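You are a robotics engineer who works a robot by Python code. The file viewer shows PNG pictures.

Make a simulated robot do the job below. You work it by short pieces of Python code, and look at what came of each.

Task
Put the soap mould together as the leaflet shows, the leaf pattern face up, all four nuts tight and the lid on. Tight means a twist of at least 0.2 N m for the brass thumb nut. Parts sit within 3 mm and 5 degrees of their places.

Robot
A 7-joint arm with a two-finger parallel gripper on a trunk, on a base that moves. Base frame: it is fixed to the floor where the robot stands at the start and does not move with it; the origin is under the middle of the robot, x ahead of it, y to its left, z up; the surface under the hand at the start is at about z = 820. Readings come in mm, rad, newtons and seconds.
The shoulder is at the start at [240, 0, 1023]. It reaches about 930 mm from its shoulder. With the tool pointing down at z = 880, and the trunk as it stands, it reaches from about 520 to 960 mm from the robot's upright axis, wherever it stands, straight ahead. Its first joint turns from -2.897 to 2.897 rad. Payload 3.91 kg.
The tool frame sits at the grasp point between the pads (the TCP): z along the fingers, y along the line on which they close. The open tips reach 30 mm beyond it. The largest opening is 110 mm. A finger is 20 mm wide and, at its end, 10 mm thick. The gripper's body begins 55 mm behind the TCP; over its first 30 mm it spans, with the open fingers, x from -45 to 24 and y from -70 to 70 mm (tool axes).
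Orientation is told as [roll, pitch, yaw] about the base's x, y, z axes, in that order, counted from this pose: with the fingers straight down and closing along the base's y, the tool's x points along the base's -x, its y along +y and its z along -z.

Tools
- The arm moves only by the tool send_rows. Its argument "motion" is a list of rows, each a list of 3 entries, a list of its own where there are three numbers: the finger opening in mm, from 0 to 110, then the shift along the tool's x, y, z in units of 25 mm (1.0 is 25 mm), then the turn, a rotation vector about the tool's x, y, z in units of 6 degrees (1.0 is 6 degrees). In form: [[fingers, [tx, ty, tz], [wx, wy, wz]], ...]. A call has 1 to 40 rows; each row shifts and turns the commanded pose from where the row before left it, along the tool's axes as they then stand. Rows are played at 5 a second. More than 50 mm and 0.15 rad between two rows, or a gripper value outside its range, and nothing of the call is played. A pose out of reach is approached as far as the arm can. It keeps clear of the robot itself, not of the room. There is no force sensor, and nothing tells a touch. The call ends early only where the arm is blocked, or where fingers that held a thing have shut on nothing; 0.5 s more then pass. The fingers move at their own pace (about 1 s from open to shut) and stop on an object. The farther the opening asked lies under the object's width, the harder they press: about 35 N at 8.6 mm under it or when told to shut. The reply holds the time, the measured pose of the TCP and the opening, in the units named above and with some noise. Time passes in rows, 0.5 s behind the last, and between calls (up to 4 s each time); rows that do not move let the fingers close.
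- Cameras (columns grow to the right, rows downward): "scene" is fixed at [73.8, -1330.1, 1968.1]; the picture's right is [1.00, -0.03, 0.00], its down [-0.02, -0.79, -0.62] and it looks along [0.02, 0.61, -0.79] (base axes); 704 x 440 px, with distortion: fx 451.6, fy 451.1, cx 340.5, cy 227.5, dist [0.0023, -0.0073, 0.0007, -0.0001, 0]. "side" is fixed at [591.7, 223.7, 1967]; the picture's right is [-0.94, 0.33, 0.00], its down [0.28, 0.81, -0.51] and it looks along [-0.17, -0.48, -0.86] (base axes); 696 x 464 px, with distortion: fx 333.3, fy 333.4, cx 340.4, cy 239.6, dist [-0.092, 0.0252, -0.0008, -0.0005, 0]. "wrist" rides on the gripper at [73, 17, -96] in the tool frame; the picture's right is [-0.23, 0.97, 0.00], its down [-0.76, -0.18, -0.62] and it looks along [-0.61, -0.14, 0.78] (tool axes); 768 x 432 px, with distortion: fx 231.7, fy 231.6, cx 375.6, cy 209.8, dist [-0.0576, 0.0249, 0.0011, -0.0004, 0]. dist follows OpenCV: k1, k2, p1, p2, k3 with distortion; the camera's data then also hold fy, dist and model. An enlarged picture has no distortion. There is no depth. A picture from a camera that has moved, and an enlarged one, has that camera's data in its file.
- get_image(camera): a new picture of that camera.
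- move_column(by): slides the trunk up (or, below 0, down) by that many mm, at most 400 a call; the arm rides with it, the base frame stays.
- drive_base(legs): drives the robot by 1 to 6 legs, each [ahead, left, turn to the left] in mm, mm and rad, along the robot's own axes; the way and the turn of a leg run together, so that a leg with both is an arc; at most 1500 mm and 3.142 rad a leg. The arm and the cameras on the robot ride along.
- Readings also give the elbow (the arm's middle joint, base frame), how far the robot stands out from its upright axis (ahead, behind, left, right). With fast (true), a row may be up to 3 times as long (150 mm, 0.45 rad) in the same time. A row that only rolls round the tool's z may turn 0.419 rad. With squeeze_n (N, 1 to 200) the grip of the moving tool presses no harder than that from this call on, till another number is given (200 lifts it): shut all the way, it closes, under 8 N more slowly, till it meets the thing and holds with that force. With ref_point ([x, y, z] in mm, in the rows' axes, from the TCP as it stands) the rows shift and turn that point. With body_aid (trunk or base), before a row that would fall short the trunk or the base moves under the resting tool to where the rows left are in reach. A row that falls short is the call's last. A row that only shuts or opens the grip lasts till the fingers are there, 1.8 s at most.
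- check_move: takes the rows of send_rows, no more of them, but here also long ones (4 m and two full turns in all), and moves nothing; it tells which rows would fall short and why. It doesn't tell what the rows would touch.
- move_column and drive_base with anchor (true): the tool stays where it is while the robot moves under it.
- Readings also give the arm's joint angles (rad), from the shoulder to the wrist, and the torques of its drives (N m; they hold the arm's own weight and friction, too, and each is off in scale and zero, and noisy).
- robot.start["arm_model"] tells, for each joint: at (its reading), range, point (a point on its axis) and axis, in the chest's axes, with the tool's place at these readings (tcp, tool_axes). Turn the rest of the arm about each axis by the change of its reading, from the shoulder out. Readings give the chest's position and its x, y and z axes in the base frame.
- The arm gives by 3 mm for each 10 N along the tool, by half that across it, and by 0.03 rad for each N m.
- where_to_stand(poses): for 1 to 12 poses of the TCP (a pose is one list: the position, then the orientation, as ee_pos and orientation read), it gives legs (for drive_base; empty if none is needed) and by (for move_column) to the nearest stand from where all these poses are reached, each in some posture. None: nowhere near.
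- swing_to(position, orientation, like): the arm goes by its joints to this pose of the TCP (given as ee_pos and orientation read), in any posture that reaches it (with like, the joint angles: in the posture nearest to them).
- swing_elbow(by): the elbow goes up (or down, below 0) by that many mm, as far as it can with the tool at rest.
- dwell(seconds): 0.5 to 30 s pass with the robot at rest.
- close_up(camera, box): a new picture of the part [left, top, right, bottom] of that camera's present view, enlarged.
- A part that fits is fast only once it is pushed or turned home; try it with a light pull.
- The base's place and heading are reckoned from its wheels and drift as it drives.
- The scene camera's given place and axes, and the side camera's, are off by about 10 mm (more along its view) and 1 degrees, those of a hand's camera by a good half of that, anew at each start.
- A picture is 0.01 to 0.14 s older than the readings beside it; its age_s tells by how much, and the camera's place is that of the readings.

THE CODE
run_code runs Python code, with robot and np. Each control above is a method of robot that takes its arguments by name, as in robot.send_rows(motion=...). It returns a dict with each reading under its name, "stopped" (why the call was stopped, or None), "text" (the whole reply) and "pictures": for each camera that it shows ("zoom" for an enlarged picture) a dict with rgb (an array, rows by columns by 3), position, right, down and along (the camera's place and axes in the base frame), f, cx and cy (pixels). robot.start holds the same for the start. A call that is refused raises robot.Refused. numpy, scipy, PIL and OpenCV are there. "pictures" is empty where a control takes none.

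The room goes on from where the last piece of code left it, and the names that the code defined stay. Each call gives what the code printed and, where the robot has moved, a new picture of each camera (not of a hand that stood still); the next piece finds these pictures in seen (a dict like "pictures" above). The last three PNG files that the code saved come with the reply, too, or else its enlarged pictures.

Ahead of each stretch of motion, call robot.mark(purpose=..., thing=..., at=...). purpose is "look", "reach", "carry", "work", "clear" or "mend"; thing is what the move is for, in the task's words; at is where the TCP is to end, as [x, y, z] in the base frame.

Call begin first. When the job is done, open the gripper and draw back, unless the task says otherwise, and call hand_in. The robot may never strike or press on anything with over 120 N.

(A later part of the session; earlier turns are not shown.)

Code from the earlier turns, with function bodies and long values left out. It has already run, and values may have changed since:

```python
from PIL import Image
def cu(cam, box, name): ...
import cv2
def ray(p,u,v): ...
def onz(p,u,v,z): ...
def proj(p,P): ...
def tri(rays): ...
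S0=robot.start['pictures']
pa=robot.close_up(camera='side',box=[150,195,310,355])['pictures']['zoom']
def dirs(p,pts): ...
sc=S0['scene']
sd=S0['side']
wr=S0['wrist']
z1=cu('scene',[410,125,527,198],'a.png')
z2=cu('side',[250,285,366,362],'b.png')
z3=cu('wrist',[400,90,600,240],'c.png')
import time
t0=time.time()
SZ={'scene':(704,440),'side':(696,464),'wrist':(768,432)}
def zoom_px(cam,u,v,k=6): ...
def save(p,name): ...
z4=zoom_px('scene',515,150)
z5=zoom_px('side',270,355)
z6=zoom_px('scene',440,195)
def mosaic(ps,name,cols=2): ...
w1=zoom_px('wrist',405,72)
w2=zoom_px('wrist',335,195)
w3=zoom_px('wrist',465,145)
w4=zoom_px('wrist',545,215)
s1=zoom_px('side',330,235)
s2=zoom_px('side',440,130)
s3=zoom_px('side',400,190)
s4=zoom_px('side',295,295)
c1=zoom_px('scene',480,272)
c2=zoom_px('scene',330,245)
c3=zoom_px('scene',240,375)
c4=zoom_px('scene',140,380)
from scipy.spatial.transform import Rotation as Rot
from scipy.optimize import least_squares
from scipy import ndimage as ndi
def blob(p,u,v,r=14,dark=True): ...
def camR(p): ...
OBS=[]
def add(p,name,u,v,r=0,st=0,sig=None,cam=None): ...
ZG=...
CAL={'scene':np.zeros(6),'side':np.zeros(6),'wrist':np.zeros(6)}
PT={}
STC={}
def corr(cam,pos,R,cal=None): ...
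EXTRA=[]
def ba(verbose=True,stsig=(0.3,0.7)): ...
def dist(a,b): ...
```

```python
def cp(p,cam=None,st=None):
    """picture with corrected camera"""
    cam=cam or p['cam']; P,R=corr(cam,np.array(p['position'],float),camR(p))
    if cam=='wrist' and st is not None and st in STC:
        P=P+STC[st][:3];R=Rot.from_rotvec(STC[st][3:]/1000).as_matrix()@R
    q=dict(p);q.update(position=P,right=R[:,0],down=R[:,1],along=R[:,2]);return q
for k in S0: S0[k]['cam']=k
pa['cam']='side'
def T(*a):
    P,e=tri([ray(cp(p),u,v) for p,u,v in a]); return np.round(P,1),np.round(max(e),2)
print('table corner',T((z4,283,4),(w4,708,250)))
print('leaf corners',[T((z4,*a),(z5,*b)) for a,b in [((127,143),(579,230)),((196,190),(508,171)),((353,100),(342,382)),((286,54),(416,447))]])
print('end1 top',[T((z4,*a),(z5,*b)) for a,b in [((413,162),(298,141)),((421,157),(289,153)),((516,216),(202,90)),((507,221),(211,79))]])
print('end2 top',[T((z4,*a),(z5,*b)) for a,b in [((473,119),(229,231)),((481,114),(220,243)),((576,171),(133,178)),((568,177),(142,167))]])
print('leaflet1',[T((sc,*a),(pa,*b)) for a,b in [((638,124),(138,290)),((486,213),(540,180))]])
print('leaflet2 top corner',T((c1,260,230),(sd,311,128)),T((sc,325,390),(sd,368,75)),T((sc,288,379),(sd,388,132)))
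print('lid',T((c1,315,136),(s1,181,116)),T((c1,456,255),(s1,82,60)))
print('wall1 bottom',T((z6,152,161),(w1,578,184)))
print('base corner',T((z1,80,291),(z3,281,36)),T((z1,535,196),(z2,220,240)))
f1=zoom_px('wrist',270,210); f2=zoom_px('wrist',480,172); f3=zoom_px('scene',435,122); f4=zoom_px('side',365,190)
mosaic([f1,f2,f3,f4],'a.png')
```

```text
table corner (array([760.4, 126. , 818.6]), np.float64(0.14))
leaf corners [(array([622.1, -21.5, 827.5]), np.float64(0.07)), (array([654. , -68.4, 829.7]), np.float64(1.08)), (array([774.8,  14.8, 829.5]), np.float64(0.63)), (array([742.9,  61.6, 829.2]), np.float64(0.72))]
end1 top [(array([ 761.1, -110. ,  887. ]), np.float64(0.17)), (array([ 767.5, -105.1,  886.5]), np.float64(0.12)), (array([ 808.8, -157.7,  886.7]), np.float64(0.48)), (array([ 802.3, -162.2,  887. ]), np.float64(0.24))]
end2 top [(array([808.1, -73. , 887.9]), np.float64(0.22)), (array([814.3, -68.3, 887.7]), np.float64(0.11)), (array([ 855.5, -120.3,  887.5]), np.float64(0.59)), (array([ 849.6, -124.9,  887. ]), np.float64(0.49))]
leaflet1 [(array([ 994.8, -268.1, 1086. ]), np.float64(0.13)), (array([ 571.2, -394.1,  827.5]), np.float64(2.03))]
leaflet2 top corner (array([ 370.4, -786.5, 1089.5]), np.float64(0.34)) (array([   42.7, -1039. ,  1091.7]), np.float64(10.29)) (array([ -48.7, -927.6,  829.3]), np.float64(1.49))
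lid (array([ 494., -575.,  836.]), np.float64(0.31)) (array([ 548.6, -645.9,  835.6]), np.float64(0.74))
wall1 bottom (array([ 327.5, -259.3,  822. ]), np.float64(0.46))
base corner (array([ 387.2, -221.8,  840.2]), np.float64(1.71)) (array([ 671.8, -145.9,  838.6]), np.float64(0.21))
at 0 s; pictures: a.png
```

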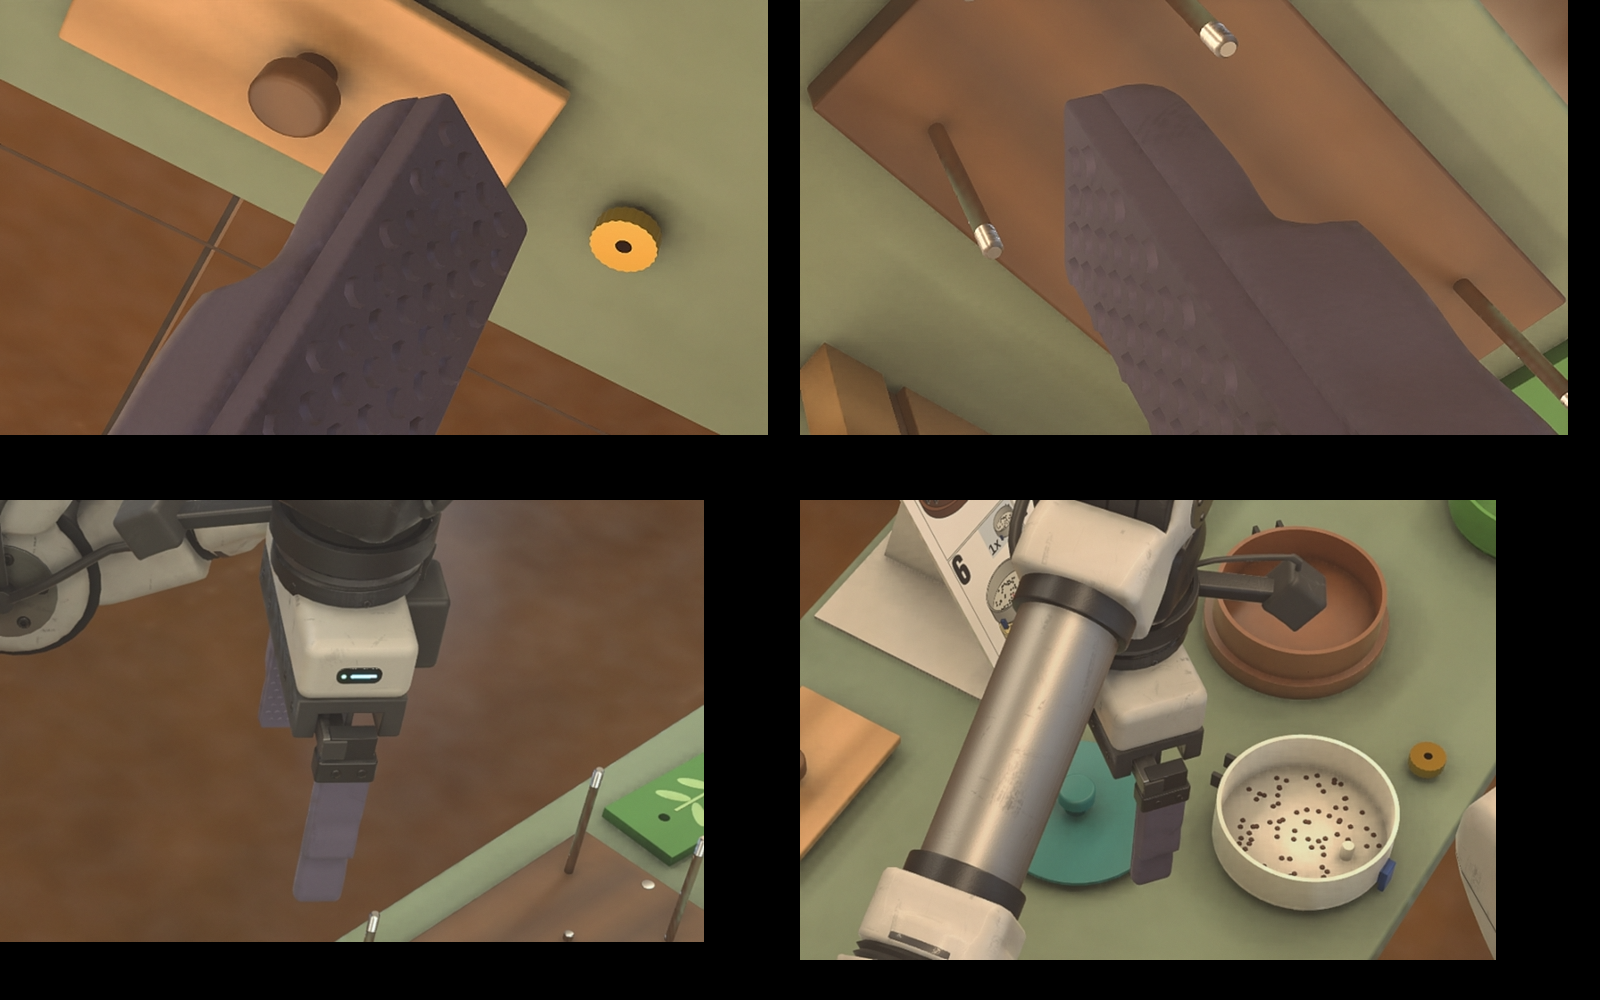

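```python
R0=np.diag([-1.,1,-1])
def Rof(rpy): return Rot.from_euler('xyz',rpy).as_matrix()@R0
def rpyof(R): return Rot.from_matrix(R@R0.T).as_euler('xyz')
p0=np.array(robot.start['ee_pos']);Rt=Rof(robot.start['orientation'])
print(robot.start['ee_pos'],robot.start['orientation'],robot.start['joint angles'])
np.set_printoptions(precision=2)
print('cam in tool',Rt.T@(wr['position']-p0)); print(np.round(Rt.T@camR(wr),4).T.tolist())
for p,sy in ((f1,-1),(f2,1)):
    P=np.array([[10,55*sy,30],[-10,55*sy,30],[10,55*sy,0]])@Rt.T+p0
    print(proj(p,P),proj(cp(p),P))
for p in (f3,f4):
    P=np.array([[10,-62,30],[-10,-62,30],[10,55,30],[-10,55,30],[10,62,30],[-10,62,30]])@Rt.T+p0
    print(proj(cp(p),P))
AM=robot.start['arm_model']
def fk(q,chest=np.array([140.,0,1023]),yaw=0.):
    R=np.eye(3);t=np.zeros(3);pts=[];axs=[]
    for i in range(7):
        a=np.array(AM['axis'][i]);a=a/np.linalg.norm(a);c=np.array(AM['point'][i])
        pts.append(R@c+t);axs.append(R@a)
        Ri=Rot.from_rotvec(a*(q[i]-AM['at'][i])).as_matrix()
        t=t+R@(c-Ri@c);R=R@Ri
    Rz=Rot.from_euler('z',yaw).as_matrix()
    return Rz@(R@np.array(AM['tcp'])+t)+chest,Rz@R@np.array(AM['tool_axes']).T,np.array(pts)@Rz.T+chest,np.array(axs)@Rz.T
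print(fk(np.zeros(7)))
```

```text
[332.3, -365.3, 1162.5] [0.0, -0.001, 0.0] [0.262, 2.054, 0.979, 1.77, 0.925, 1.974, 0.824]
cam in tool [ 73.2   17.7  -97.47]
[[-0.2287, 0.9735, 0.001], [-0.7609, -0.1781, -0.6239], [-0.6072, -0.1434, 0.7815]]
[[500.31  49.43]
 [577.22 189.72]
 [404.38 219.6 ]] [[485.33  65.88]
 [563.88 206.91]
 [382.98 241.42]]
[[279.65  58.34]
 [278.87 231.32]
 [389.59 205.31]] [[279.4   78.05]
 [278.42 252.37]
 [389.43 231.92]]
[[291.83 396.73]
 [336.03 396.12]
 [258.46 228.4 ]
 [300.2  227.87]
 [256.58 218.92]
 [298.19 218.39]]
[[288.31 205.49]
 [254.68 214.62]
 [364.77 368.26]
 [329.56 378.4 ]
 [369.61 378.56]
 [334.3  388.76]]
(array([240.2 ,   0.04,  98.05]), array([[-1.,  0.,  0.],
       [ 0.,  1.,  0.],
       [-0.,  0., -1.]]), array([[ 240.  ,    0.  , 1123.  ],
       [ 240.  ,    0.  , 1023.  ],
       [ 239.96,    0.02,  915.01],
       [ 275.32,    0.07,  663.01],
       [ 240.07,    0.06,  547.86],
       [ 240.14,    0.02,  303.05],
       [ 240.12,    0.09,  233.05]]), array([[ 0.,  0., -1.],
       [-0., -1.,  0.],
       [ 0.,  0., -1.],
       [-0., -1., -0.],
       [ 0.,  0., -1.],
       [ 0., -1., -0.],
       [ 0.,  0., -1.]]))
at 0 s; pictures: none, as the robot has not moved
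```

```python
from scipy.spatial.transform import Slerp
def Ry(deg): return Rof([0,0,np.radians(deg)])
CMD={'p':p0.copy(),'R':Rt.copy(),'g':110.}
LOG=[]
def rows_from(poses,cur=None):
    p,R=(CMD['p'],CMD['R']) if cur is None else cur
    rows=[]
    for P,Rn,g in poses:
        d=R.T@(P-p)/25; w=Rot.from_matrix(R.T@Rn).as_rotvec()/np.radians(6)
        rows.append([float(g),[float(x) for x in d],[float(x) for x in w]]);p,R=P,Rn
    return rows
def yawof(R): return np.degrees(rpyof(R)[2])
def path(way,R1=None,g1=None,v=38,acc=12,blend=40,dyaw=None,rot=(0,1),gr=(0,1),cur=None,wmax=0.14):
    """flowing path through way points; turn and opening blended in over the given fractions"""
    p,R,g=(CMD['p'],CMD['R'],CMD['g']) if cur is None else cur
    R1=R if R1 is None else R1; g1=g if g1 is None else g1
    W=[np.array(p,float)]+[np.array(w,float) for w in way]
    pts=[W[0]]
    bl=blend if np.iterable(blend) else [blend]*len(W)
    for i in range(1,len(W)-1):
        a,b,c=W[i-1],W[i],W[i+1];la,lc=np.linalg.norm(a-b),np.linalg.norm(c-b)
        A=b+(a-b)/la*min(bl[i-1],la*(0.5 if i>1 else 0.9));C=b+(c-b)/lc*min(bl[i-1],lc*(0.5 if i<len(W)-2 else 0.9))
        pts+=[(1-t)**2*A+2*t*(1-t)*b+t*t*C for t in np.linspace(0,1,15)]
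    pts.append(W[-1]);pts=np.array(pts)
    s=np.r_[0,np.cumsum(np.linalg.norm(np.diff(pts,axis=0),axis=1)+1e-9)];L=s[-1]
    e0,e1=rpyof(R),rpyof(R1); de=e1-e0; de[2]=(de[2]+np.pi)%(2*np.pi)-np.pi
    if dyaw is not None: de[2]+=2*np.pi*round((np.radians(dyaw)-de[2])/(2*np.pi))
    u=np.linspace(0,1,2001)
    fr=np.clip((u-rot[0])/(rot[1]-rot[0]),0,1); fr=0.6*fr+0.4*fr*fr*(3-2*fr)
    cost=np.r_[0,np.cumsum(np.maximum(L/2000,np.diff(fr)*np.linalg.norm(de)*v/wmax))];Lc=cost[-1]
    n=1
    while True:
        k=np.arange(n); sp=np.minimum(v,np.minimum((k+0.6)*acc,(n-k-0.4)*acc))
        if sp.sum()>=Lc: break
        n+=1
    us=np.interp(np.cumsum(sp)/sp.sum()*Lc,cost,u)
    out=[]
    for x in us:
        P=np.array([np.interp(x*L,s,pts[:,j]) for j in range(3)])
        fg=np.clip((x-gr[0])/(gr[1]-gr[0]),0,1)
        out.append((P,Rof(e0+de*np.interp(x,u,fr)),g+(g1-g)*fg))
    out[-1]=(W[-1],R1,g1)
    # opening in steps of at least 4 mm
    last=g;o2=[]
    for P,Rn,gg in out:
        if abs(gg-g1)<4 and abs(gg-g)>1e-6: last=g1
        elif abs(gg-last)>=4: last=gg
        o2.append((P,Rn,last))
    return o2
ST={0:dict(r=robot.start,w=wr,cmd=(p0.copy(),Rt.copy()))}
def station(r):
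    global LAST,CUR
    LAST=r; w=(r['pictures'].get('wrist') if r.get('pictures') else None) or robot.get_image(camera='wrist')['pictures']['wrist']; w['cam']='wrist'
    CUR=max(ST)+1; ST[CUR]=dict(r={k:v for k,v in r.items() if k!='pictures'},w=w,cmd=(CMD['p'].copy(),CMD['R'].copy()))
    P=np.array(r['ee_pos']);R=Rof(r['orientation'])
    print('st',CUR,'t',r['t'],'stop',r['stopped'],'pos',P,'err',P-CMD['p'],'rpy',np.degrees(r['orientation']),'cmd',np.degrees(rpyof(CMD['R'])),'g',r['gripper_width'])
    print('   q',r['joint angles'],'tau',r['joint torques'],'elbow',r['elbow'],'chest',r['chest position'],'camT',R.T@(w['position']-P))
def play(poses,**kw):
    for i in range(0,len(poses),40):
        ch=poses[i:i+40]
        r=robot.send_rows(motion=rows_from(ch),**kw)
        CMD.update(p=np.array(ch[-1][0],float),R=ch[-1][1].copy(),g=ch[-1][2])
        if r['stopped']: print(r['text']); break
    station(r); return r
def check(poses):
    if len(poses)>40: poses=poses[::-1][::int(np.ceil(len(poses)/40))][::-1]
    print(robot.check_move(motion=rows_from(poses))['text'])
leafC=(PT['leafM']+PT['leafP'])/2
pl=path([[690,-12,975],[leafC[0],leafC[1],853]],Ry(34.5),76)
print(len(pl)); check(pl)
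seq=[((698,-4,960),34.5),((698,-4,852),34.5),((698,-4,975),34.5),((530,-182,975),38.5),((530,-182,872),38.5),((530,-182,975),38.5),((403,-345,975),-52.6),((403,-345,880),-52.6),((403,-345,1000),-52.6),((506,-152,1000),38.5),((506,-152,900),38.5),((506,-152,1000),38.5),((655,-242,880),45.3),((655,-242,1000),45.3),((785,-134,900),-52),((832,-96,900),-52),((832,-96,1000),-52),((470,-230,1000),-52),((470,-230,920),-52),((319,-356,852),-52)]
check([(np.array(p,float),Ry(y),60) for p,y in seq])
```

```text
21
every row is in reach
would fall short: row 16, 17, 18 (row 16: joint 7 at its end (1 is at the shoulder); short by 62.0 mm and 0.017 rad; another posture of the arm reaches the last pose; with body_aid the robot looks for a place from which the rows are in reach)
at 0 s; pictures: scene, wrist, side
```

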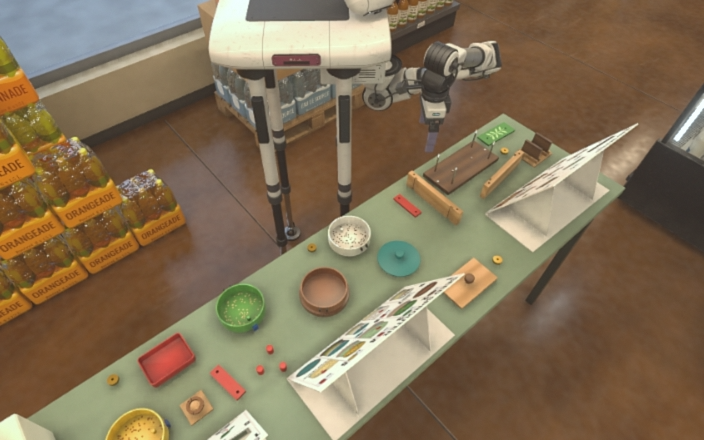

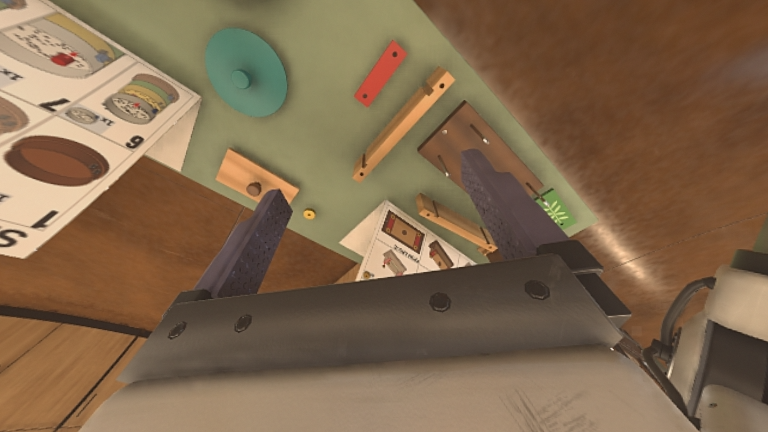

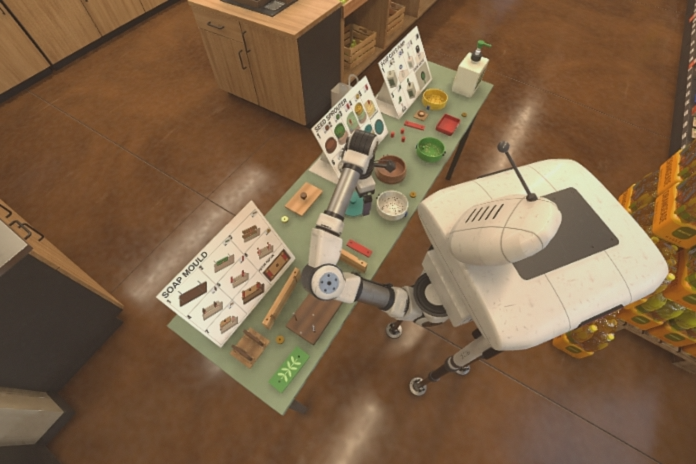

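```python
robot.mark(purpose='reach',thing='leaf pattern plate',at=[698,-4,853])
r=play(path([[470,-228,1075]],Ry(17),80))
def wz(P,k=6,cam='wrist'):
    full=ST[CUR]['w'] if cam=='wrist' else S0[cam]
    u,v=proj(cp(full,cam),P); return zoom_px(cam,u,v,k)
print(r['text'])
```

```text
st 1 t 2.2 stop None pos [ 470.1 -227.1 1074.8] err [ 0.1  0.9 -0.2] rpy [ 0.11  0.23 16.9 ] cmd [ 0.  0. 17.] g 80.0
   q [-0.405, 1.918, 0.981, 2.115, 0.942, 1.845, 0.939] tau [-0.06, 12.15, -7.38, -3.82, -0.06, 0.03, -0.01] elbow [557.6, 103.2, 1162.5] chest [139.9, 0.2, 1022.2] camT [ 74.02  17.55 -95.37]
t: 2.2
ee_pos: [470.1, -227.1, 1074.8]
orientation: [0.002, 0.004, 0.295]
gripper_width: 80.0
joint angles: [-0.405, 1.918, 0.981, 2.115, 0.942, 1.845, 0.939]
joint torques: [-0.06, 12.15, -7.38, -3.82, -0.06, 0.03, -0.01]
elbow: [557.6, 103.2, 1162.5]
joints allow a turn about the tool's z of: [2.094, -4.014]
trunk travel left (down, up): [-538.0, 145.0]
robot x, y, heading: [-4.2, -2.9, -0.004]
stands out: [631.0, 340.0, 340.0, 340.0]
chest position: [139.9, 0.2, 1022.2]
chest axes: [[1.0, 0.0, -0.0001], [0.0, 1.0, 0.0], [0.0001, 0.0, 1.0]]
at 2 s; pictures: scene, wrist, side
```

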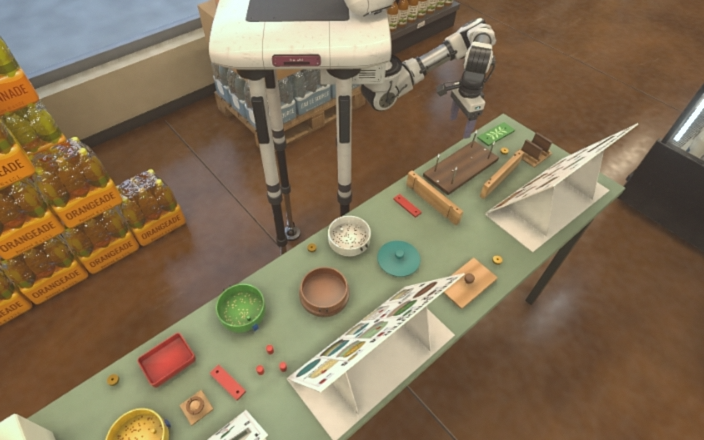

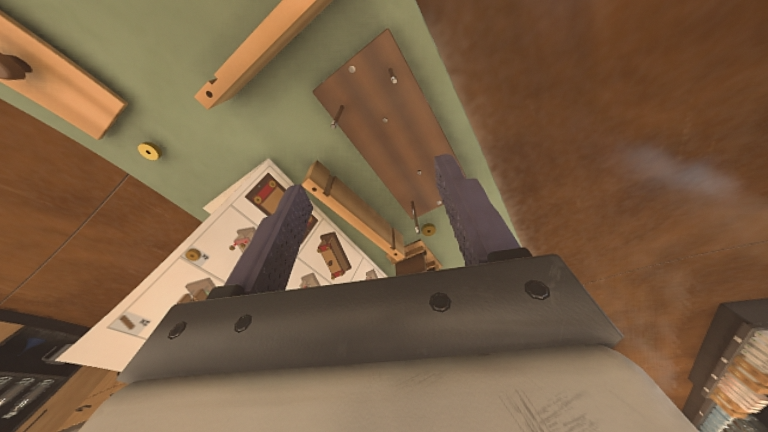

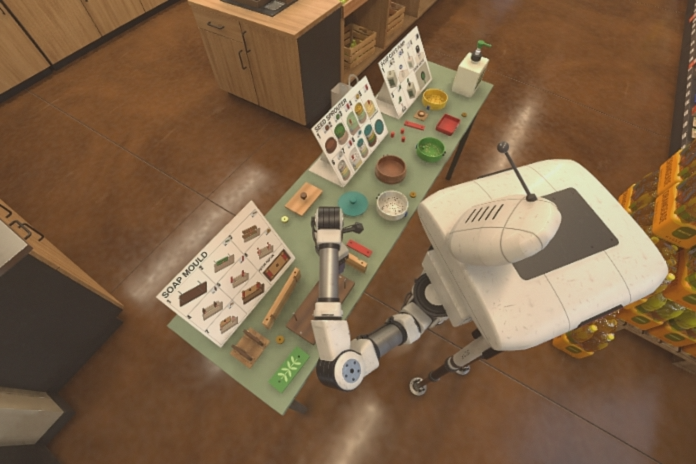

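```python
DIA={'leaf':8,'nut':6.3,'w':8,'s1':8,'s2':8,'scr':8,'t':4,'pin':4}
def dia(n):
    for k in sorted(DIA,key=lambda k:-len(k)):
        if n.startswith(k): return DIA[k]
    return 8
CAND={}
def survey(names,cam='wrist',fn='a.png',pos=None,half=50,k=6):
    tiles=[];cache=[]
    full=ST[CUR]['w'] if cam=='wrist' else S0[cam]
    for n in names:
        P=PT[n] if pos is None or n not in pos else pos[n]
        u,v=proj(cp(full,cam),P)
        if not(0<u<SZ[cam][0] and 0<v<SZ[cam][1]): print(n,'out');continue
        p=None
        for q in cache:
            a,b=proj(cp(q,st=CUR),P)
            if half<a<q['rgb'].shape[1]-half and half<b<q['rgb'].shape[0]-half: p=q
        if p is None: p=zoom_px(cam,u,v,k);cache.append(p)
        c=cp(p,st=CUR);a,b=proj(c,P); z=(P-c['position'])@c['along']; rad=dia(n)/2*p['f']/z
        x0,y0=int(a)-half,int(b)-half
        CAND[(cam,n)]=(p,x0,y0,rad,300/(2*half))
        im=np.pad(p['rgb'],((400,400),(400,400),(0,0)))[y0+400:y0+400+2*half,x0+400:x0+400+2*half]
        sc_=300/(2*half)
        im=cv2.resize(im,(300,300),interpolation=cv2.INTER_CUBIC)
        cv2.drawMarker(im,(int(round((a-x0+.5)*sc_-.5)),int(round((b-y0+.5)*sc_-.5))),(0,255,255),cv2.MARKER_CROSS,9,1)
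        cv2.putText(im,n,(4,16),0,0.6,(255,255,255),1);tiles.append(im)
    if fn: tile(tiles,fn)
    return tiles
def tile(tiles,fn,cols=4):
    h,w=tiles[0].shape[:2];cols=min(cols,len(tiles));rows=(len(tiles)+cols-1)//cols;out=np.zeros((rows*h,cols*w,3),np.uint8)
    for k,i in enumerate(tiles): out[(k//cols)*h:(k//cols+1)*h,(k%cols)*w:(k%cols+1)*w]=i
    Image.fromarray(out).save(fn)
def pick(cam,n,u,v,fit=True):
    p,x0,y0,rad,s_=CAND[(cam,n)]; a=(u%300+.5)/s_-.5+x0;b=(v%300+.5)/s_-.5+y0
    if fit:
        c,ab=blob(p,a,b,rad*1.5+2)
        if np.hypot(c[0]-a,c[1]-b)>2: print('fit moved',n,c-[a,b],'kept by hand')
        else: a,b=c
    return p,a,b
def accept(d,cam='wrist'):
    for n,(u,v) in d.items():
        fit=not(n.startswith('t') or n.startswith('pin'))
        p,a,b=pick(cam,n,u,v,fit); add(p,n,a,b,0,st=CUR,sig=0.3 if fit else 0.5)
_=survey(['scrM','tNM','tFM','pinM','pinP','tFP','scrP','nutA','w2M','w2P','w1F','nutB'])
```

```text
at 2 s; pictures: a.png
```

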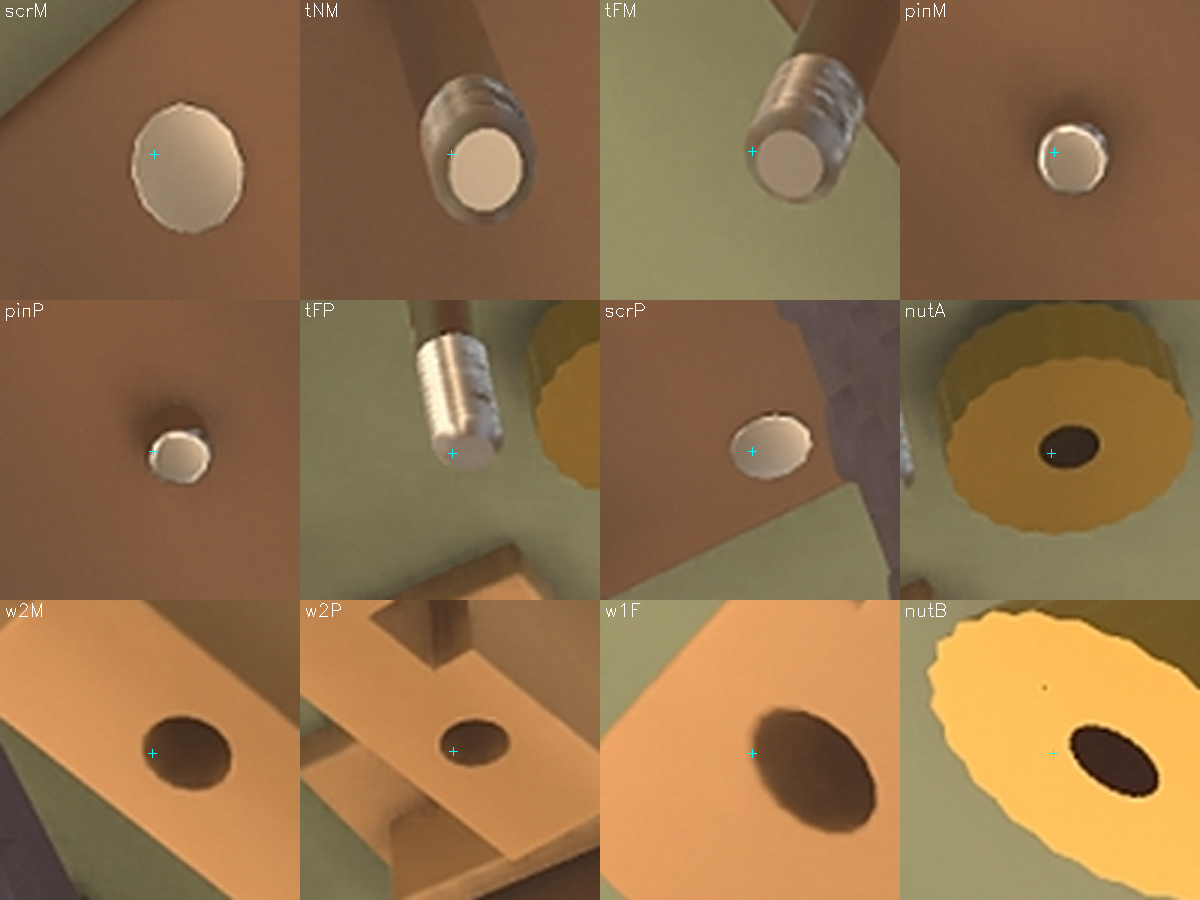

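```python
accept(dict(scrM=(188,168),tNM=(486,169),tFM=(789,164),pinM=(1072,159),pinP=(179,457),tFP=(462,453),scrP=(771,446),nutA=(1069,447),w2M=(187,753),w2P=(474,742),w1F=(813,769),nutB=(1114,761)))
s=ba()
leafC=(PT['leafM']+PT['leafP'])/2
r=play(path([[leafC[0]-22,leafC[1]-20,975]],Ry(34.5),80))
_=survey(['leafM','leafP','nutA','scrP','tNP','tFP','w2P','pinP'])
```

```text
rms 0.38265052101083785
scene [ -1.01   3.73 -12.29  -4.01  -3.01  -7.86] +- [4.94 4.21 6.83 0.92 2.14 2.75]
side [ -4.93  -7.38 -22.26  -4.61  -2.37  -2.45] +- [3.03 3.21 5.2  1.02 1.95 2.99]
wrist [ 1.12 -2.88  1.7   0.58 -3.7  -6.86] +- [2.35 3.21 3.91 1.37 2.25 2.73]
st 0 [-0.04, 0.02, -0.25, 0.43, 0.41, 0.61]
st 1 [0.03, -0.0, 0.23, -0.36, -0.53, -0.58]
leafM [661.16, -28.01, 824.21] +- [3.16 2.7  4.82]
leafP [744.31, 29.42, 824.21] +- [3.45 2.92 4.82]
nutA [707.45, -103.26, 830.47] +- [3.38 2.86 4.8 ]
nutB [568.42, -585.32, 830.47] +- [3.64 3.53 4.8 ]
nutC [1.97, -529.36, 830.47] +- [2.51 3.   4.8 ]
nutD [-496.36, -931.99, 830.47] +- [4.09 4.92 4.8 ]
pinM [493.55, -211.99, 839.08] +- [2.74 2.48 4.82]
pinP [572.69, -148.93, 839.08] +- [2.95 2.56 4.82]
s1F [343.61, -388.03, 824.22] +- [2.63 2.65 4.81]
s1N [294.32, -326.55, 824.22] +- [2.4  2.43 4.81]
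s2F [-175.91, -967.5, 824.22] +- [3.79 4.68 4.81]
s2N [-234.76, -914.97, 824.22] +- [3.68 4.54 4.81]
scrM [434.05, -259.05, 835.05] +- [2.63 2.46 4.79]
scrP [631.92, -101.8, 835.04] +- [3.1  2.66 4.79]
tFM [480.92, -272.39, 915.2] +- [2.78 2.57 4.68]
tFP [634.54, -150.84, 915.19] +- [3.17 2.7  4.68]
tNM [431.66, -210.44, 915.19] +- [2.54 2.35 4.68]
tNP [585.3, -88.26, 915.19] +- [2.93 2.53 4.68]
w1F [464.1, -423.29, 876.82] +- [2.99 2.91 4.72]
w1N [344.44, -267.54, 876.82] +- [2.4  2.35 4.73]
w2M [591.02, -310.79, 876.82] +- [3.19 2.87 4.73]
w2P [728.64, -170.99, 876.82] +- [3.51 2.97 4.73]
st 2 t 5.2 stop None pos [682.3 -17.6 975.2] err [1.57 1.69 0.2 ] rpy [ 0.11  0.11 34.61] cmd [ 0.   0.  34.5] g 80.0
   q [-0.965, 1.827, 1.33, 1.923, 1.243, 1.702, 1.525] tau [-0.19, 14.46, -8.84, -2.09, -0.05, -0.14, 0.01] elbow [465.8, 264.7, 1122.6] chest [140.2, -0.2, 1022.0] camT [ 74.58  17.74 -94.42]
tNP out
tFP out
pinP out
at 5 s; pictures: scene, wrist, side, a.png
```

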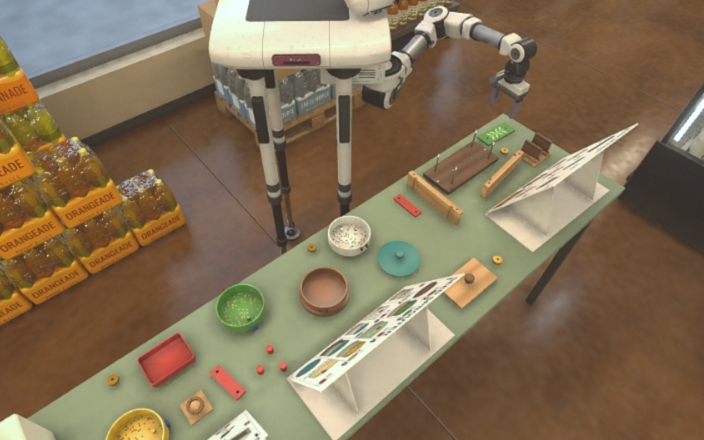

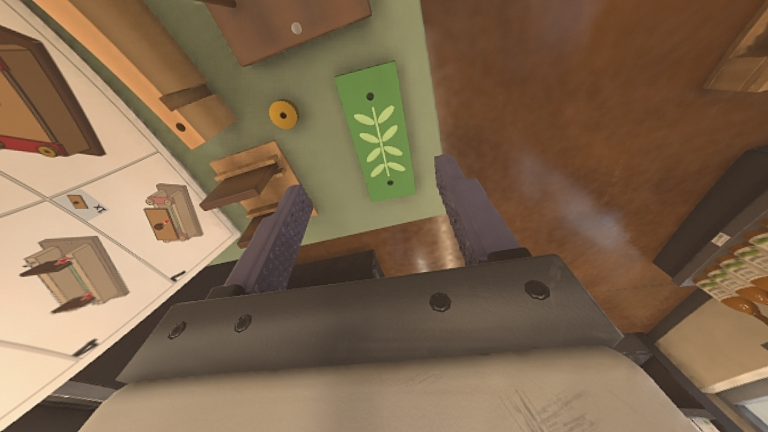

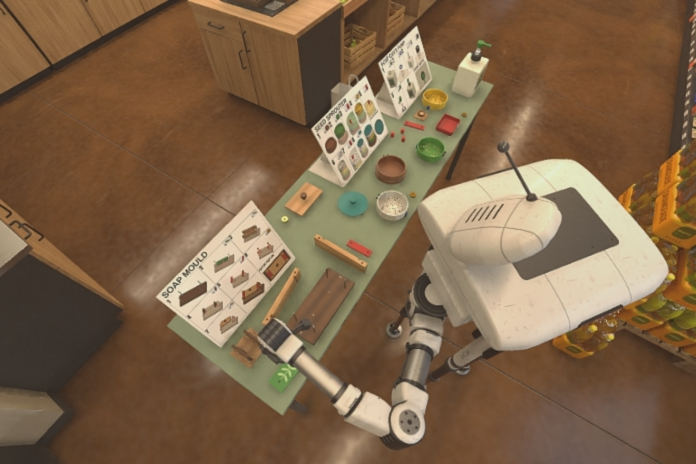

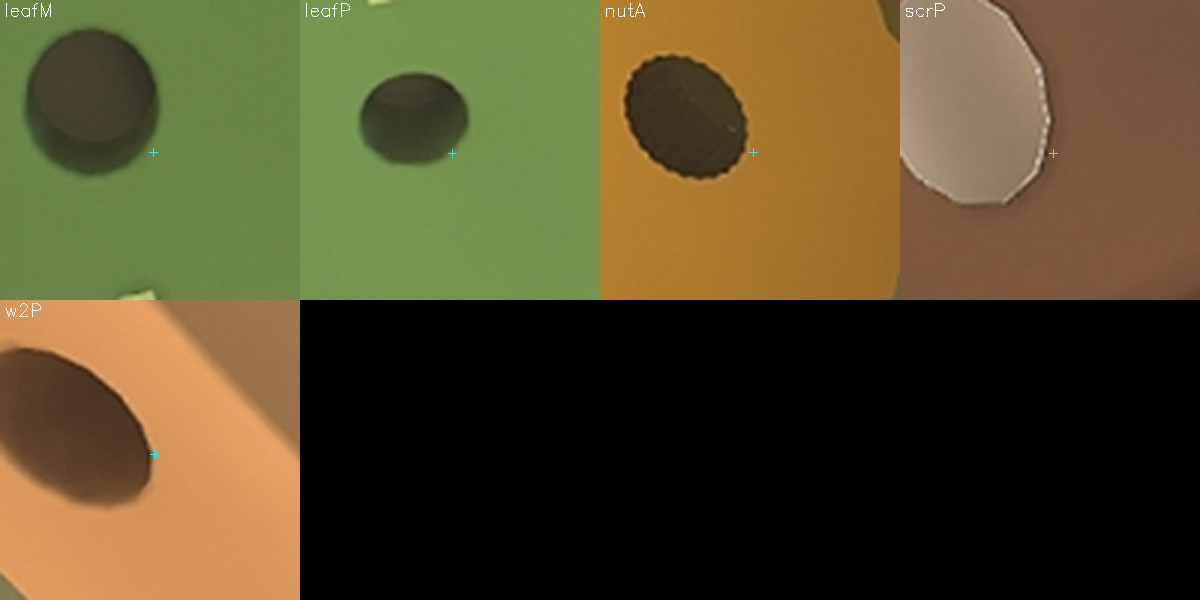

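```python
accept(dict(leafM=(92,102),leafP=(414,118),nutA=(686,117),scrP=(962,100),w2P=(66,427)))
s=ba(False,stsig=(1.5,4))
def report():
    print({c:CAL[c] for c in CAL})
    for k,S in ST.items():
        w=S['w']; P=np.array(S['r']['ee_pos']);R=Rof(S['r']['orientation'])
        msg=f"{k} camT {R.T@(w['position']-P)} rot {Rot.from_matrix(R.T@camR(w)@(Rt.T@camR(wr)).T).as_rotvec()*1000}"
        if k in STC:
            c=cp(w,'wrist',k)
            msg+=f" | stc {STC[k]} | fitted camT {R.T@(c['position']-P)} rot {Rot.from_matrix(R.T@camR(c)@(Rt.T@camR(wr)).T).as_rotvec()*1000}"
        print(msg,'fk',fk(S['r']['joint angles'],np.array(S['r']['chest position']))[0]-P)
report()
print(dist('tNM','tNP'),dist('s1N','s1F'),dist('scrM','scrP'),dist('leafM','leafP'),PT['leafM'],PT['leafP'],np.sqrt((s.fun[:2*len(OBS)]**2).mean()))
print(seen['wrist']['position'],ST[2]['w']['position'],seen['wrist']['along'].tolist(),ST[2]['w']['along'].tolist())
_=survey(['scrM','tNM','tFM','pinM','w1F','w1N','tNP','tFP'],'side',half=25)
_=survey(['tNM','tFM','pinM','pinP','tNP','tFP'],'scene','b.png',half=25)
```

```text
{'scene': array([-0.68, -0.14, -0.83, -3.85, -1.39, -5.92]), 'side': array([ -6.44,  -6.96, -15.18,  -4.75,  -1.16,  -0.36]), 'wrist': array([ 2.59, -2.  ,  2.43, -0.38, -5.3 , -2.61])}
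0 camT [ 73.2   17.7  -97.47] rot [0. 0. 0.] | stc [ 0.23  0.51 -1.06 -0.24  1.62  2.58] | fitted camT [ 72.43  20.75 -93.27] rot [ 5.95  2.57 -1.33] fk [ 0.31  0.76 -0.09]
1 camT [ 74.02  17.55 -95.37] rot [-2.61 -1.62 -1.81] | stc [-0.15 -0.86  0.18 -1.84  0.08  1.13] | fitted camT [ 73.86  19.31 -92.41] rot [ 4.83 -0.06 -1.67] fk [ 0.4  -0.1   0.82]
2 camT [ 74.58  17.74 -94.42] rot [ 0.54  0.66 -3.31] | stc [-0.24  0.58  0.54  1.23 -1.49 -4.51] | fitted camT [ 73.91  20.9  -91.8 ] rot [ 6.08 -0.32  2.46] fk [-0.04 -0.97 -1.16]
194.78 78.17 250.8 100.33 [660.44 -29.57 826.94] [743.15  27.22 826.93] 0.3628354286467694
[ 611.1  -45.4 1069.8] [ 611.1  -45.4 1069.8] [0.5781, 0.2285, -0.7833] [0.5781, 0.2285, -0.7833]
at 5 s; pictures: a.png, b.png
```

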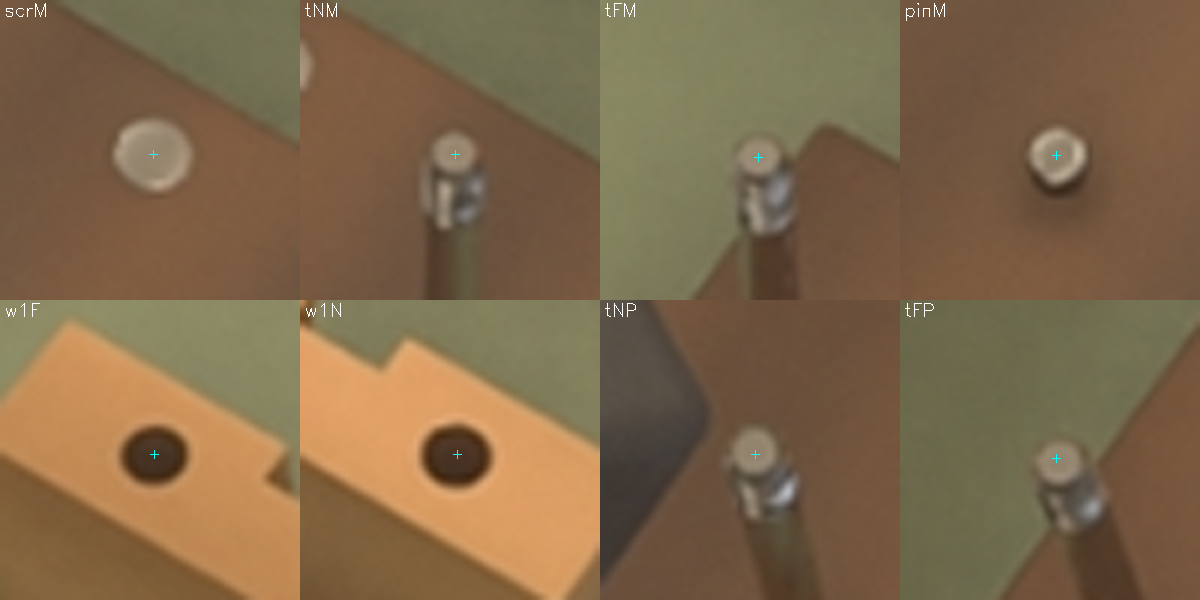

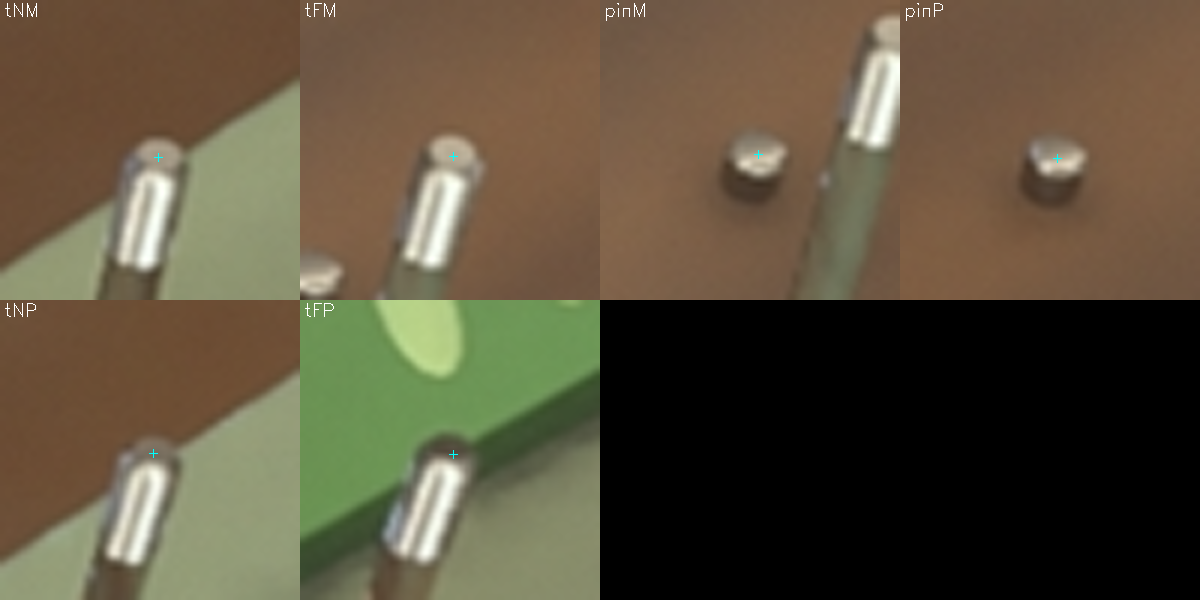

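```python
OBS[:]=[o for o in OBS if not(o['cam'] in('scene','side') and (o['name'][0]=='t' or o['name']=='pinM' or (o['name']=='pinP' and o['cam']=='scene')))]
accept(dict(scrM=(153,155),tNM=(454,152),tFM=(758,156),pinM=(1057,155),w1F=(154,455),w1N=(457,456),tNP=(754,451),tFP=(1058,462)),'side')
accept(dict(tNM=(159,156),tFM=(452,153),pinM=(758,151),pinP=(1057,154),tNP=(154,452),tFP=(448,451)),'scene')
def e_scale(cal,stc,pt):
    d=lambda a,b:np.linalg.norm(pt[a]-pt[b])
    return [(d('tNM','tNP')-194)/.1,(d('tFM','tFP')-194)/.1,(d('w1N','w1F')-194)/.1,(d('w2M','w2P')-194)/.1]
EXTRA.append(e_scale)
s=ba(True,stsig=(0.8,2.5));report()
for a,b in [('leafM','leafP'),('pinM','pinP'),('tNM','tFM'),('tNP','tFP'),('s1N','s1F'),('scrM','scrP')]: print(a,b,dist(a,b))
g1=zoom_px('wrist',295,205); g2=zoom_px('wrist',450,180); g3=wz(CMD['p'],cam='scene'); g4=wz(PT['leafM']-[10,7,0])
mosaic([g1,g2,g3,g4],'a.png')
```

```text
rms 0.35544512384287136
scene [-2.1  -3.08  4.46 -3.89 -0.76 -5.3 ] +- [4.99 3.21 3.84 0.83 1.99 2.53]
side [ -4.78  -6.65 -13.09  -4.95  -0.9    0.35] +- [2.26 3.27 3.91 0.86 1.79 2.75]
wrist [ 4.31 -2.82  1.29 -0.52 -6.13 -2.38] +- [2.21 3.09 3.8  1.8  2.59 2.82]
st 0 [0.29, 0.55, -1.28, 0.34, 1.78, 2.44]
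st 1 [-0.05, -0.91, 0.18, -1.34, -0.03, 0.95]
st 2 [-0.25, 0.3, 0.82, 1.27, -1.55, -4.49]
leafM [658.47, -28.91, 828.44] +- [1.98 2.7  4.37]
leafP [740.95, 27.64, 828.43] +- [1.95 2.91 4.37]
nutA [704.05, -103.48, 834.64] +- [2.07 2.8  4.36]
nutB [564.92, -579.71, 834.64] +- [2.98 2.55 4.36]
nutC [5.07, -522.59, 834.64] +- [2.85 2.02 4.36]
nutD [-488.82, -918.98, 834.64] +- [3.94 2.71 4.36]
pinM [492.06, -210.3, 843.52] +- [2.21 2.38 4.37]
pinP [570.49, -148.26, 843.52] +- [2.13 2.53 4.37]
s1F [343.33, -383.92, 828.46] +- [2.53 2.16 4.36]
s1N [294.79, -322.98, 828.46] +- [2.41 2.1  4.36]
s2F [-172.19, -955.15, 828.46] +- [3.97 2.21 4.36]
s2N [-230.2, -903.03, 828.46] +- [3.84 2.27 4.36]
scrM [433.18, -256.63, 839.12] +- [2.28 2.28 4.36]
scrP [629.45, -101.81, 839.12] +- [2.06 2.64 4.36]
tFM [479.36, -269.99, 918.5] +- [2.31 2.36 4.35]
tFP [631.84, -150.17, 918.49] +- [2.12 2.65 4.35]
tNM [430.92, -208.58, 918.5] +- [2.2  2.27 4.35]
tNP [583.27, -88.45, 918.5] +- [2.04 2.55 4.35]
w1F [462.29, -419.11, 880.46] +- [2.61 2.33 4.35]
w1N [344.58, -264.82, 880.46] +- [2.29 2.16 4.35]
w2M [588.23, -308.33, 880.45] +- [2.39 2.56 4.35]
w2P [724.83, -170.55, 880.46] +- [2.16 2.85 4.35]
{'scene': array([-2.1 , -3.08,  4.46, -3.89, -0.76, -5.3 ]), 'side': array([ -4.78,  -6.65, -13.09,  -4.95,  -0.9 ,   0.35]), 'wrist': array([ 4.31, -2.82,  1.29, -0.52, -6.13, -2.38])}
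0 camT [ 73.2   17.7  -97.47] rot [0. 0. 0.] | stc [ 0.29  0.55 -1.28  0.34  1.78  2.44] | fitted camT [ 73.29  22.76 -93.43] rot [ 5.89  2.7  -0.48] fk [ 0.31  0.76 -0.09]
1 camT [ 74.02  17.55 -95.37] rot [-2.61 -1.62 -1.81] | stc [-0.05 -0.91  0.18 -1.34 -0.03  0.95] | fitted camT [ 74.71  21.21 -92.79] rot [ 4.91 -0.33 -0.78] fk [ 0.4  -0.1   0.82]
2 camT [ 74.58  17.74 -94.42] rot [ 0.54  0.66 -3.31] | stc [-0.25  0.3   0.82  1.27 -1.55 -4.49] | fitted camT [ 75.01  22.65 -92.47] rot [ 6.6  -0.41  3.14] fk [-0.04 -0.97 -1.16]
leafM leafP 100.0
pinM pinP 100.0
tNM tFM 78.22
tNP tFP 78.54
s1N s1F 77.91
scrM scrP 249.99
at 5 s; pictures: a.png
```

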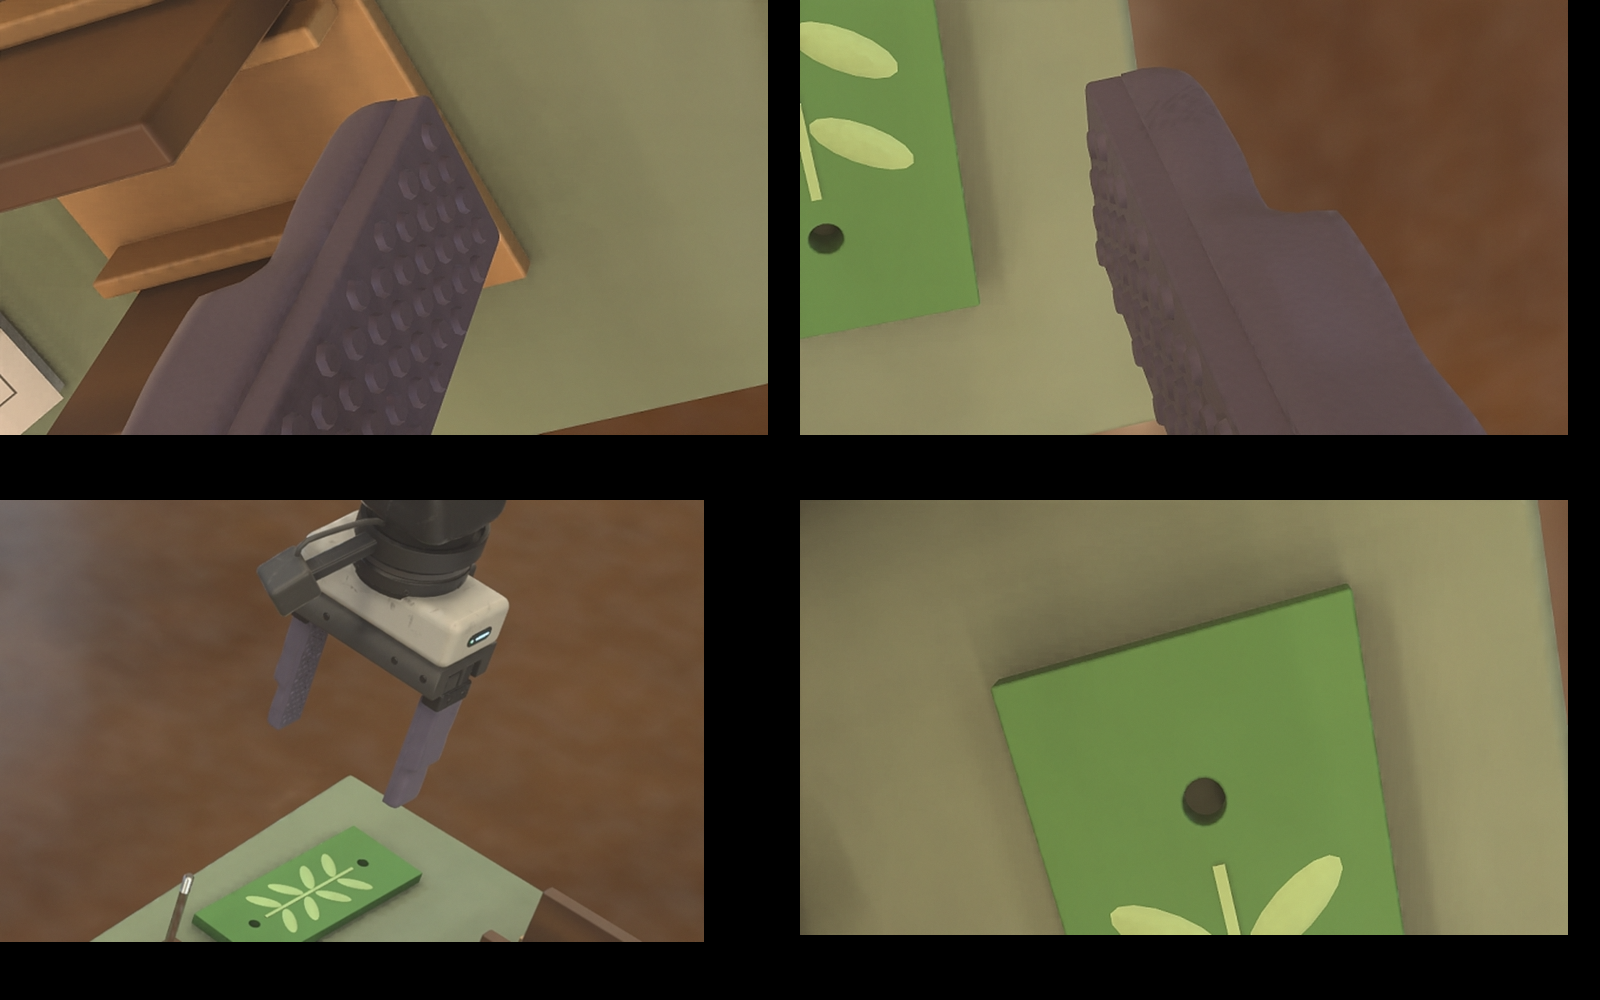

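```python
HE0p=np.array([73.3,17.3,-95.8])
HE0R=Rot.from_matrix([Rof(S['r']['orientation']).T@camR(S['w']) for S in ST.values()]).mean().as_matrix()
print(HE0R.T.round(4).tolist())
def HE(cal=None): return corr('wrist',HE0p,HE0R,cal)
def tcp_of(k,stc=None):
    w=ST[k]['w']; c=(stc or STC).get(k,np.zeros(6))
    if 'Rc' not in ST[k]: ST[k]['Rc']=camR(w); ST[k]['Rr']=Rof(ST[k]['r']['orientation'])
    R=Rot.from_rotvec(c[3:]/1000).as_matrix()@ST[k]['Rc']@HE0R.T
    return w['position']+c[:3]-R@HE0p,R
FC=[(f1,447,91,10,-55),(f1,529,229,-10,-55),(f2,265,100,10,55),(f2,266,275,-10,55),(g1,428,94,10,-40),(g1,501,236,-10,-40),(g2,285,82,10,40)]
def fres(cal,dl=0.7,w=10):
    P,R=HE(cal);r=[]
    for p,u,v,x,y in FC:
        d=R.T@(np.array([x/10*w,y+np.sign(y)*dl,30])-P)
        r+=[d[0]/d[2]*p['f']+p['cx']-u,d[1]/d[2]*p['f']+p['cy']-v]
    return np.array(r)
def ff(x): return fres({'wrist':np.r_[x[:3],CAL['wrist'][3:]]},x[3],x[4])
q=least_squares(ff,[0,0,0,0.7,10]);print(q.x,q.fun,HE({'wrist':np.r_[q.x[:3],CAL['wrist'][3:]]})[0])
def ff(x): return fres({'wrist':x[:6]},x[6],x[7])
q2=least_squares(ff,[0,0,0,0,0,0,0.7,10]);print(q2.x,q2.fun,HE({'wrist':q2.x[:6]})[0])
```

```text
[[-0.227, 0.9739, 0.0002], [-0.761, -0.1773, -0.624], [-0.6077, -0.1419, 0.7814]]
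[ 4.83 -4.03  2.49  0.75  9.88] [ 0.52  1.03  0.26  1.55 -0.02 -0.7  -0.48 -3.08 -0.26 -0.03  0.33  1.85 -0.27 -0.21] [ 73.75  22.36 -91.34]
[  5.57  -4.35   2.58  -2.44 -10.45  -5.55   0.75   9.9 ] [ 0.4  -0.37  0.29  0.3   0.47  0.55 -0.03 -1.27 -0.74 -1.03  0.05  1.04 -0.4   0.76] [ 73.78  23.13 -91.07]
at 5 s; pictures: none, as the robot has not moved
```

```python
def e_fing(cal,stc,pt): return fres(cal,0.75,9.9)/2.0
def e_read(cal,stc,pt):
    r=[]
    for k in stc:
        P,R=tcp_of(k,stc)
        r+=list((P-ST[k]['r']['ee_pos'])/0.6)+list(Rot.from_matrix(R@ST[k]['Rr'].T).as_rotvec()/0.002)
    return r
EXTRA+= [e_fing,e_read]
s=ba(False,stsig=(0.8,2.5));report()
print(HE()[0],PT['leafM'],PT['leafP'],PT['nutA'],PT['w1N'],PT['tNM'])
for k in ST:
    P,R=tcp_of(k); print(k,P-ST[k]['cmd'][0],np.degrees(rpyof(R)-rpyof(ST[k]['cmd'][1])))
leafC=(PT['leafM']+PT['leafP'])/2; d=PT['leafP']-PT['leafM']; ly=np.degrees(np.arctan2(d[1],d[0])); print(leafC,ly)
off=tcp_of(2)[0]-ST[2]['cmd'][0]
tg=np.array([leafC[0]-off[0],leafC[1]-off[1],leafC[2]-8+30+3.0-off[2]])
r=play(path([tg+[0,0,45],tg],Ry(ly),72,v=25,acc=7,gr=(0,0.3)))
_=survey(['leafM','leafP','nutA'],half=100)
```

```text
{'scene': array([-0.75, -2.17,  5.54, -3.93, -1.42, -6.26]), 'side': array([ -4.24,  -5.44, -12.12,  -4.93,  -1.51,  -0.66]), 'wrist': array([ 4.73, -4.03,  2.46, -0.52, -5.39, -3.6 ])}
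0 camT [ 73.2   17.7  -97.47] rot [0. 0. 0.] | stc [ 0.49  0.33 -1.33  0.43  1.15  2.2 ] | fitted camT [ 73.21  23.   -91.7 ] rot [ 5.98  2.11 -1.65] fk [ 0.31  0.76 -0.09]
1 camT [ 74.02  17.55 -95.37] rot [-2.61 -1.62 -1.81] | stc [ 0.35 -0.87  0.27 -1.36 -0.17  0.64] | fitted camT [ 74.43  21.6  -91.21] rot [ 5.14 -0.42 -1.89] fk [ 0.4  -0.1   0.82]
2 camT [ 74.58  17.74 -94.42] rot [ 0.54  0.66 -3.31] | stc [ 0.26  0.5   1.06  1.98 -0.77 -4.57] | fitted camT [ 74.6   22.98 -91.03] rot [ 5.75 -0.14  1.8 ] fk [-0.04 -0.97 -1.16]
[ 73.8   22.28 -91.36] [658.45 -28.21 826.88] [740.87  28.46 826.88] [ 704.13 -102.73  833.08] [ 344.78 -264.53  878.88] [ 431.09 -208.13  916.91]
0 [0.45 0.74 0.24] [-0.02  0.08  0.03]
1 [-0.23  0.2  -0.29] [ 0.15  0.17 -0.06]
2 [ 0.66  1.66 -0.06] [ 0.11  0.07 -0.06]
[699.66   0.13 826.88] 34.51077671274226
st 3 t 7.4 stop None pos [700.4  -2.2 852.5] err [ 1.4  -0.66  0.56] rpy [ 0.11  0.11 34.61] cmd [ 0.    0.   34.51] g 72.1
   q [-0.977, 1.674, 1.55, 1.953, 1.466, 1.553, 1.562] tau [-0.04, 14.84, -9.45, -0.72, 0.0, -0.1, -0.06] elbow [468.3, 279.1, 1059.2] chest [140.2, -0.2, 1022.0] camT [ 73.04  18.75 -94.62]
at 7 s; pictures: scene, wrist, side, a.png
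```

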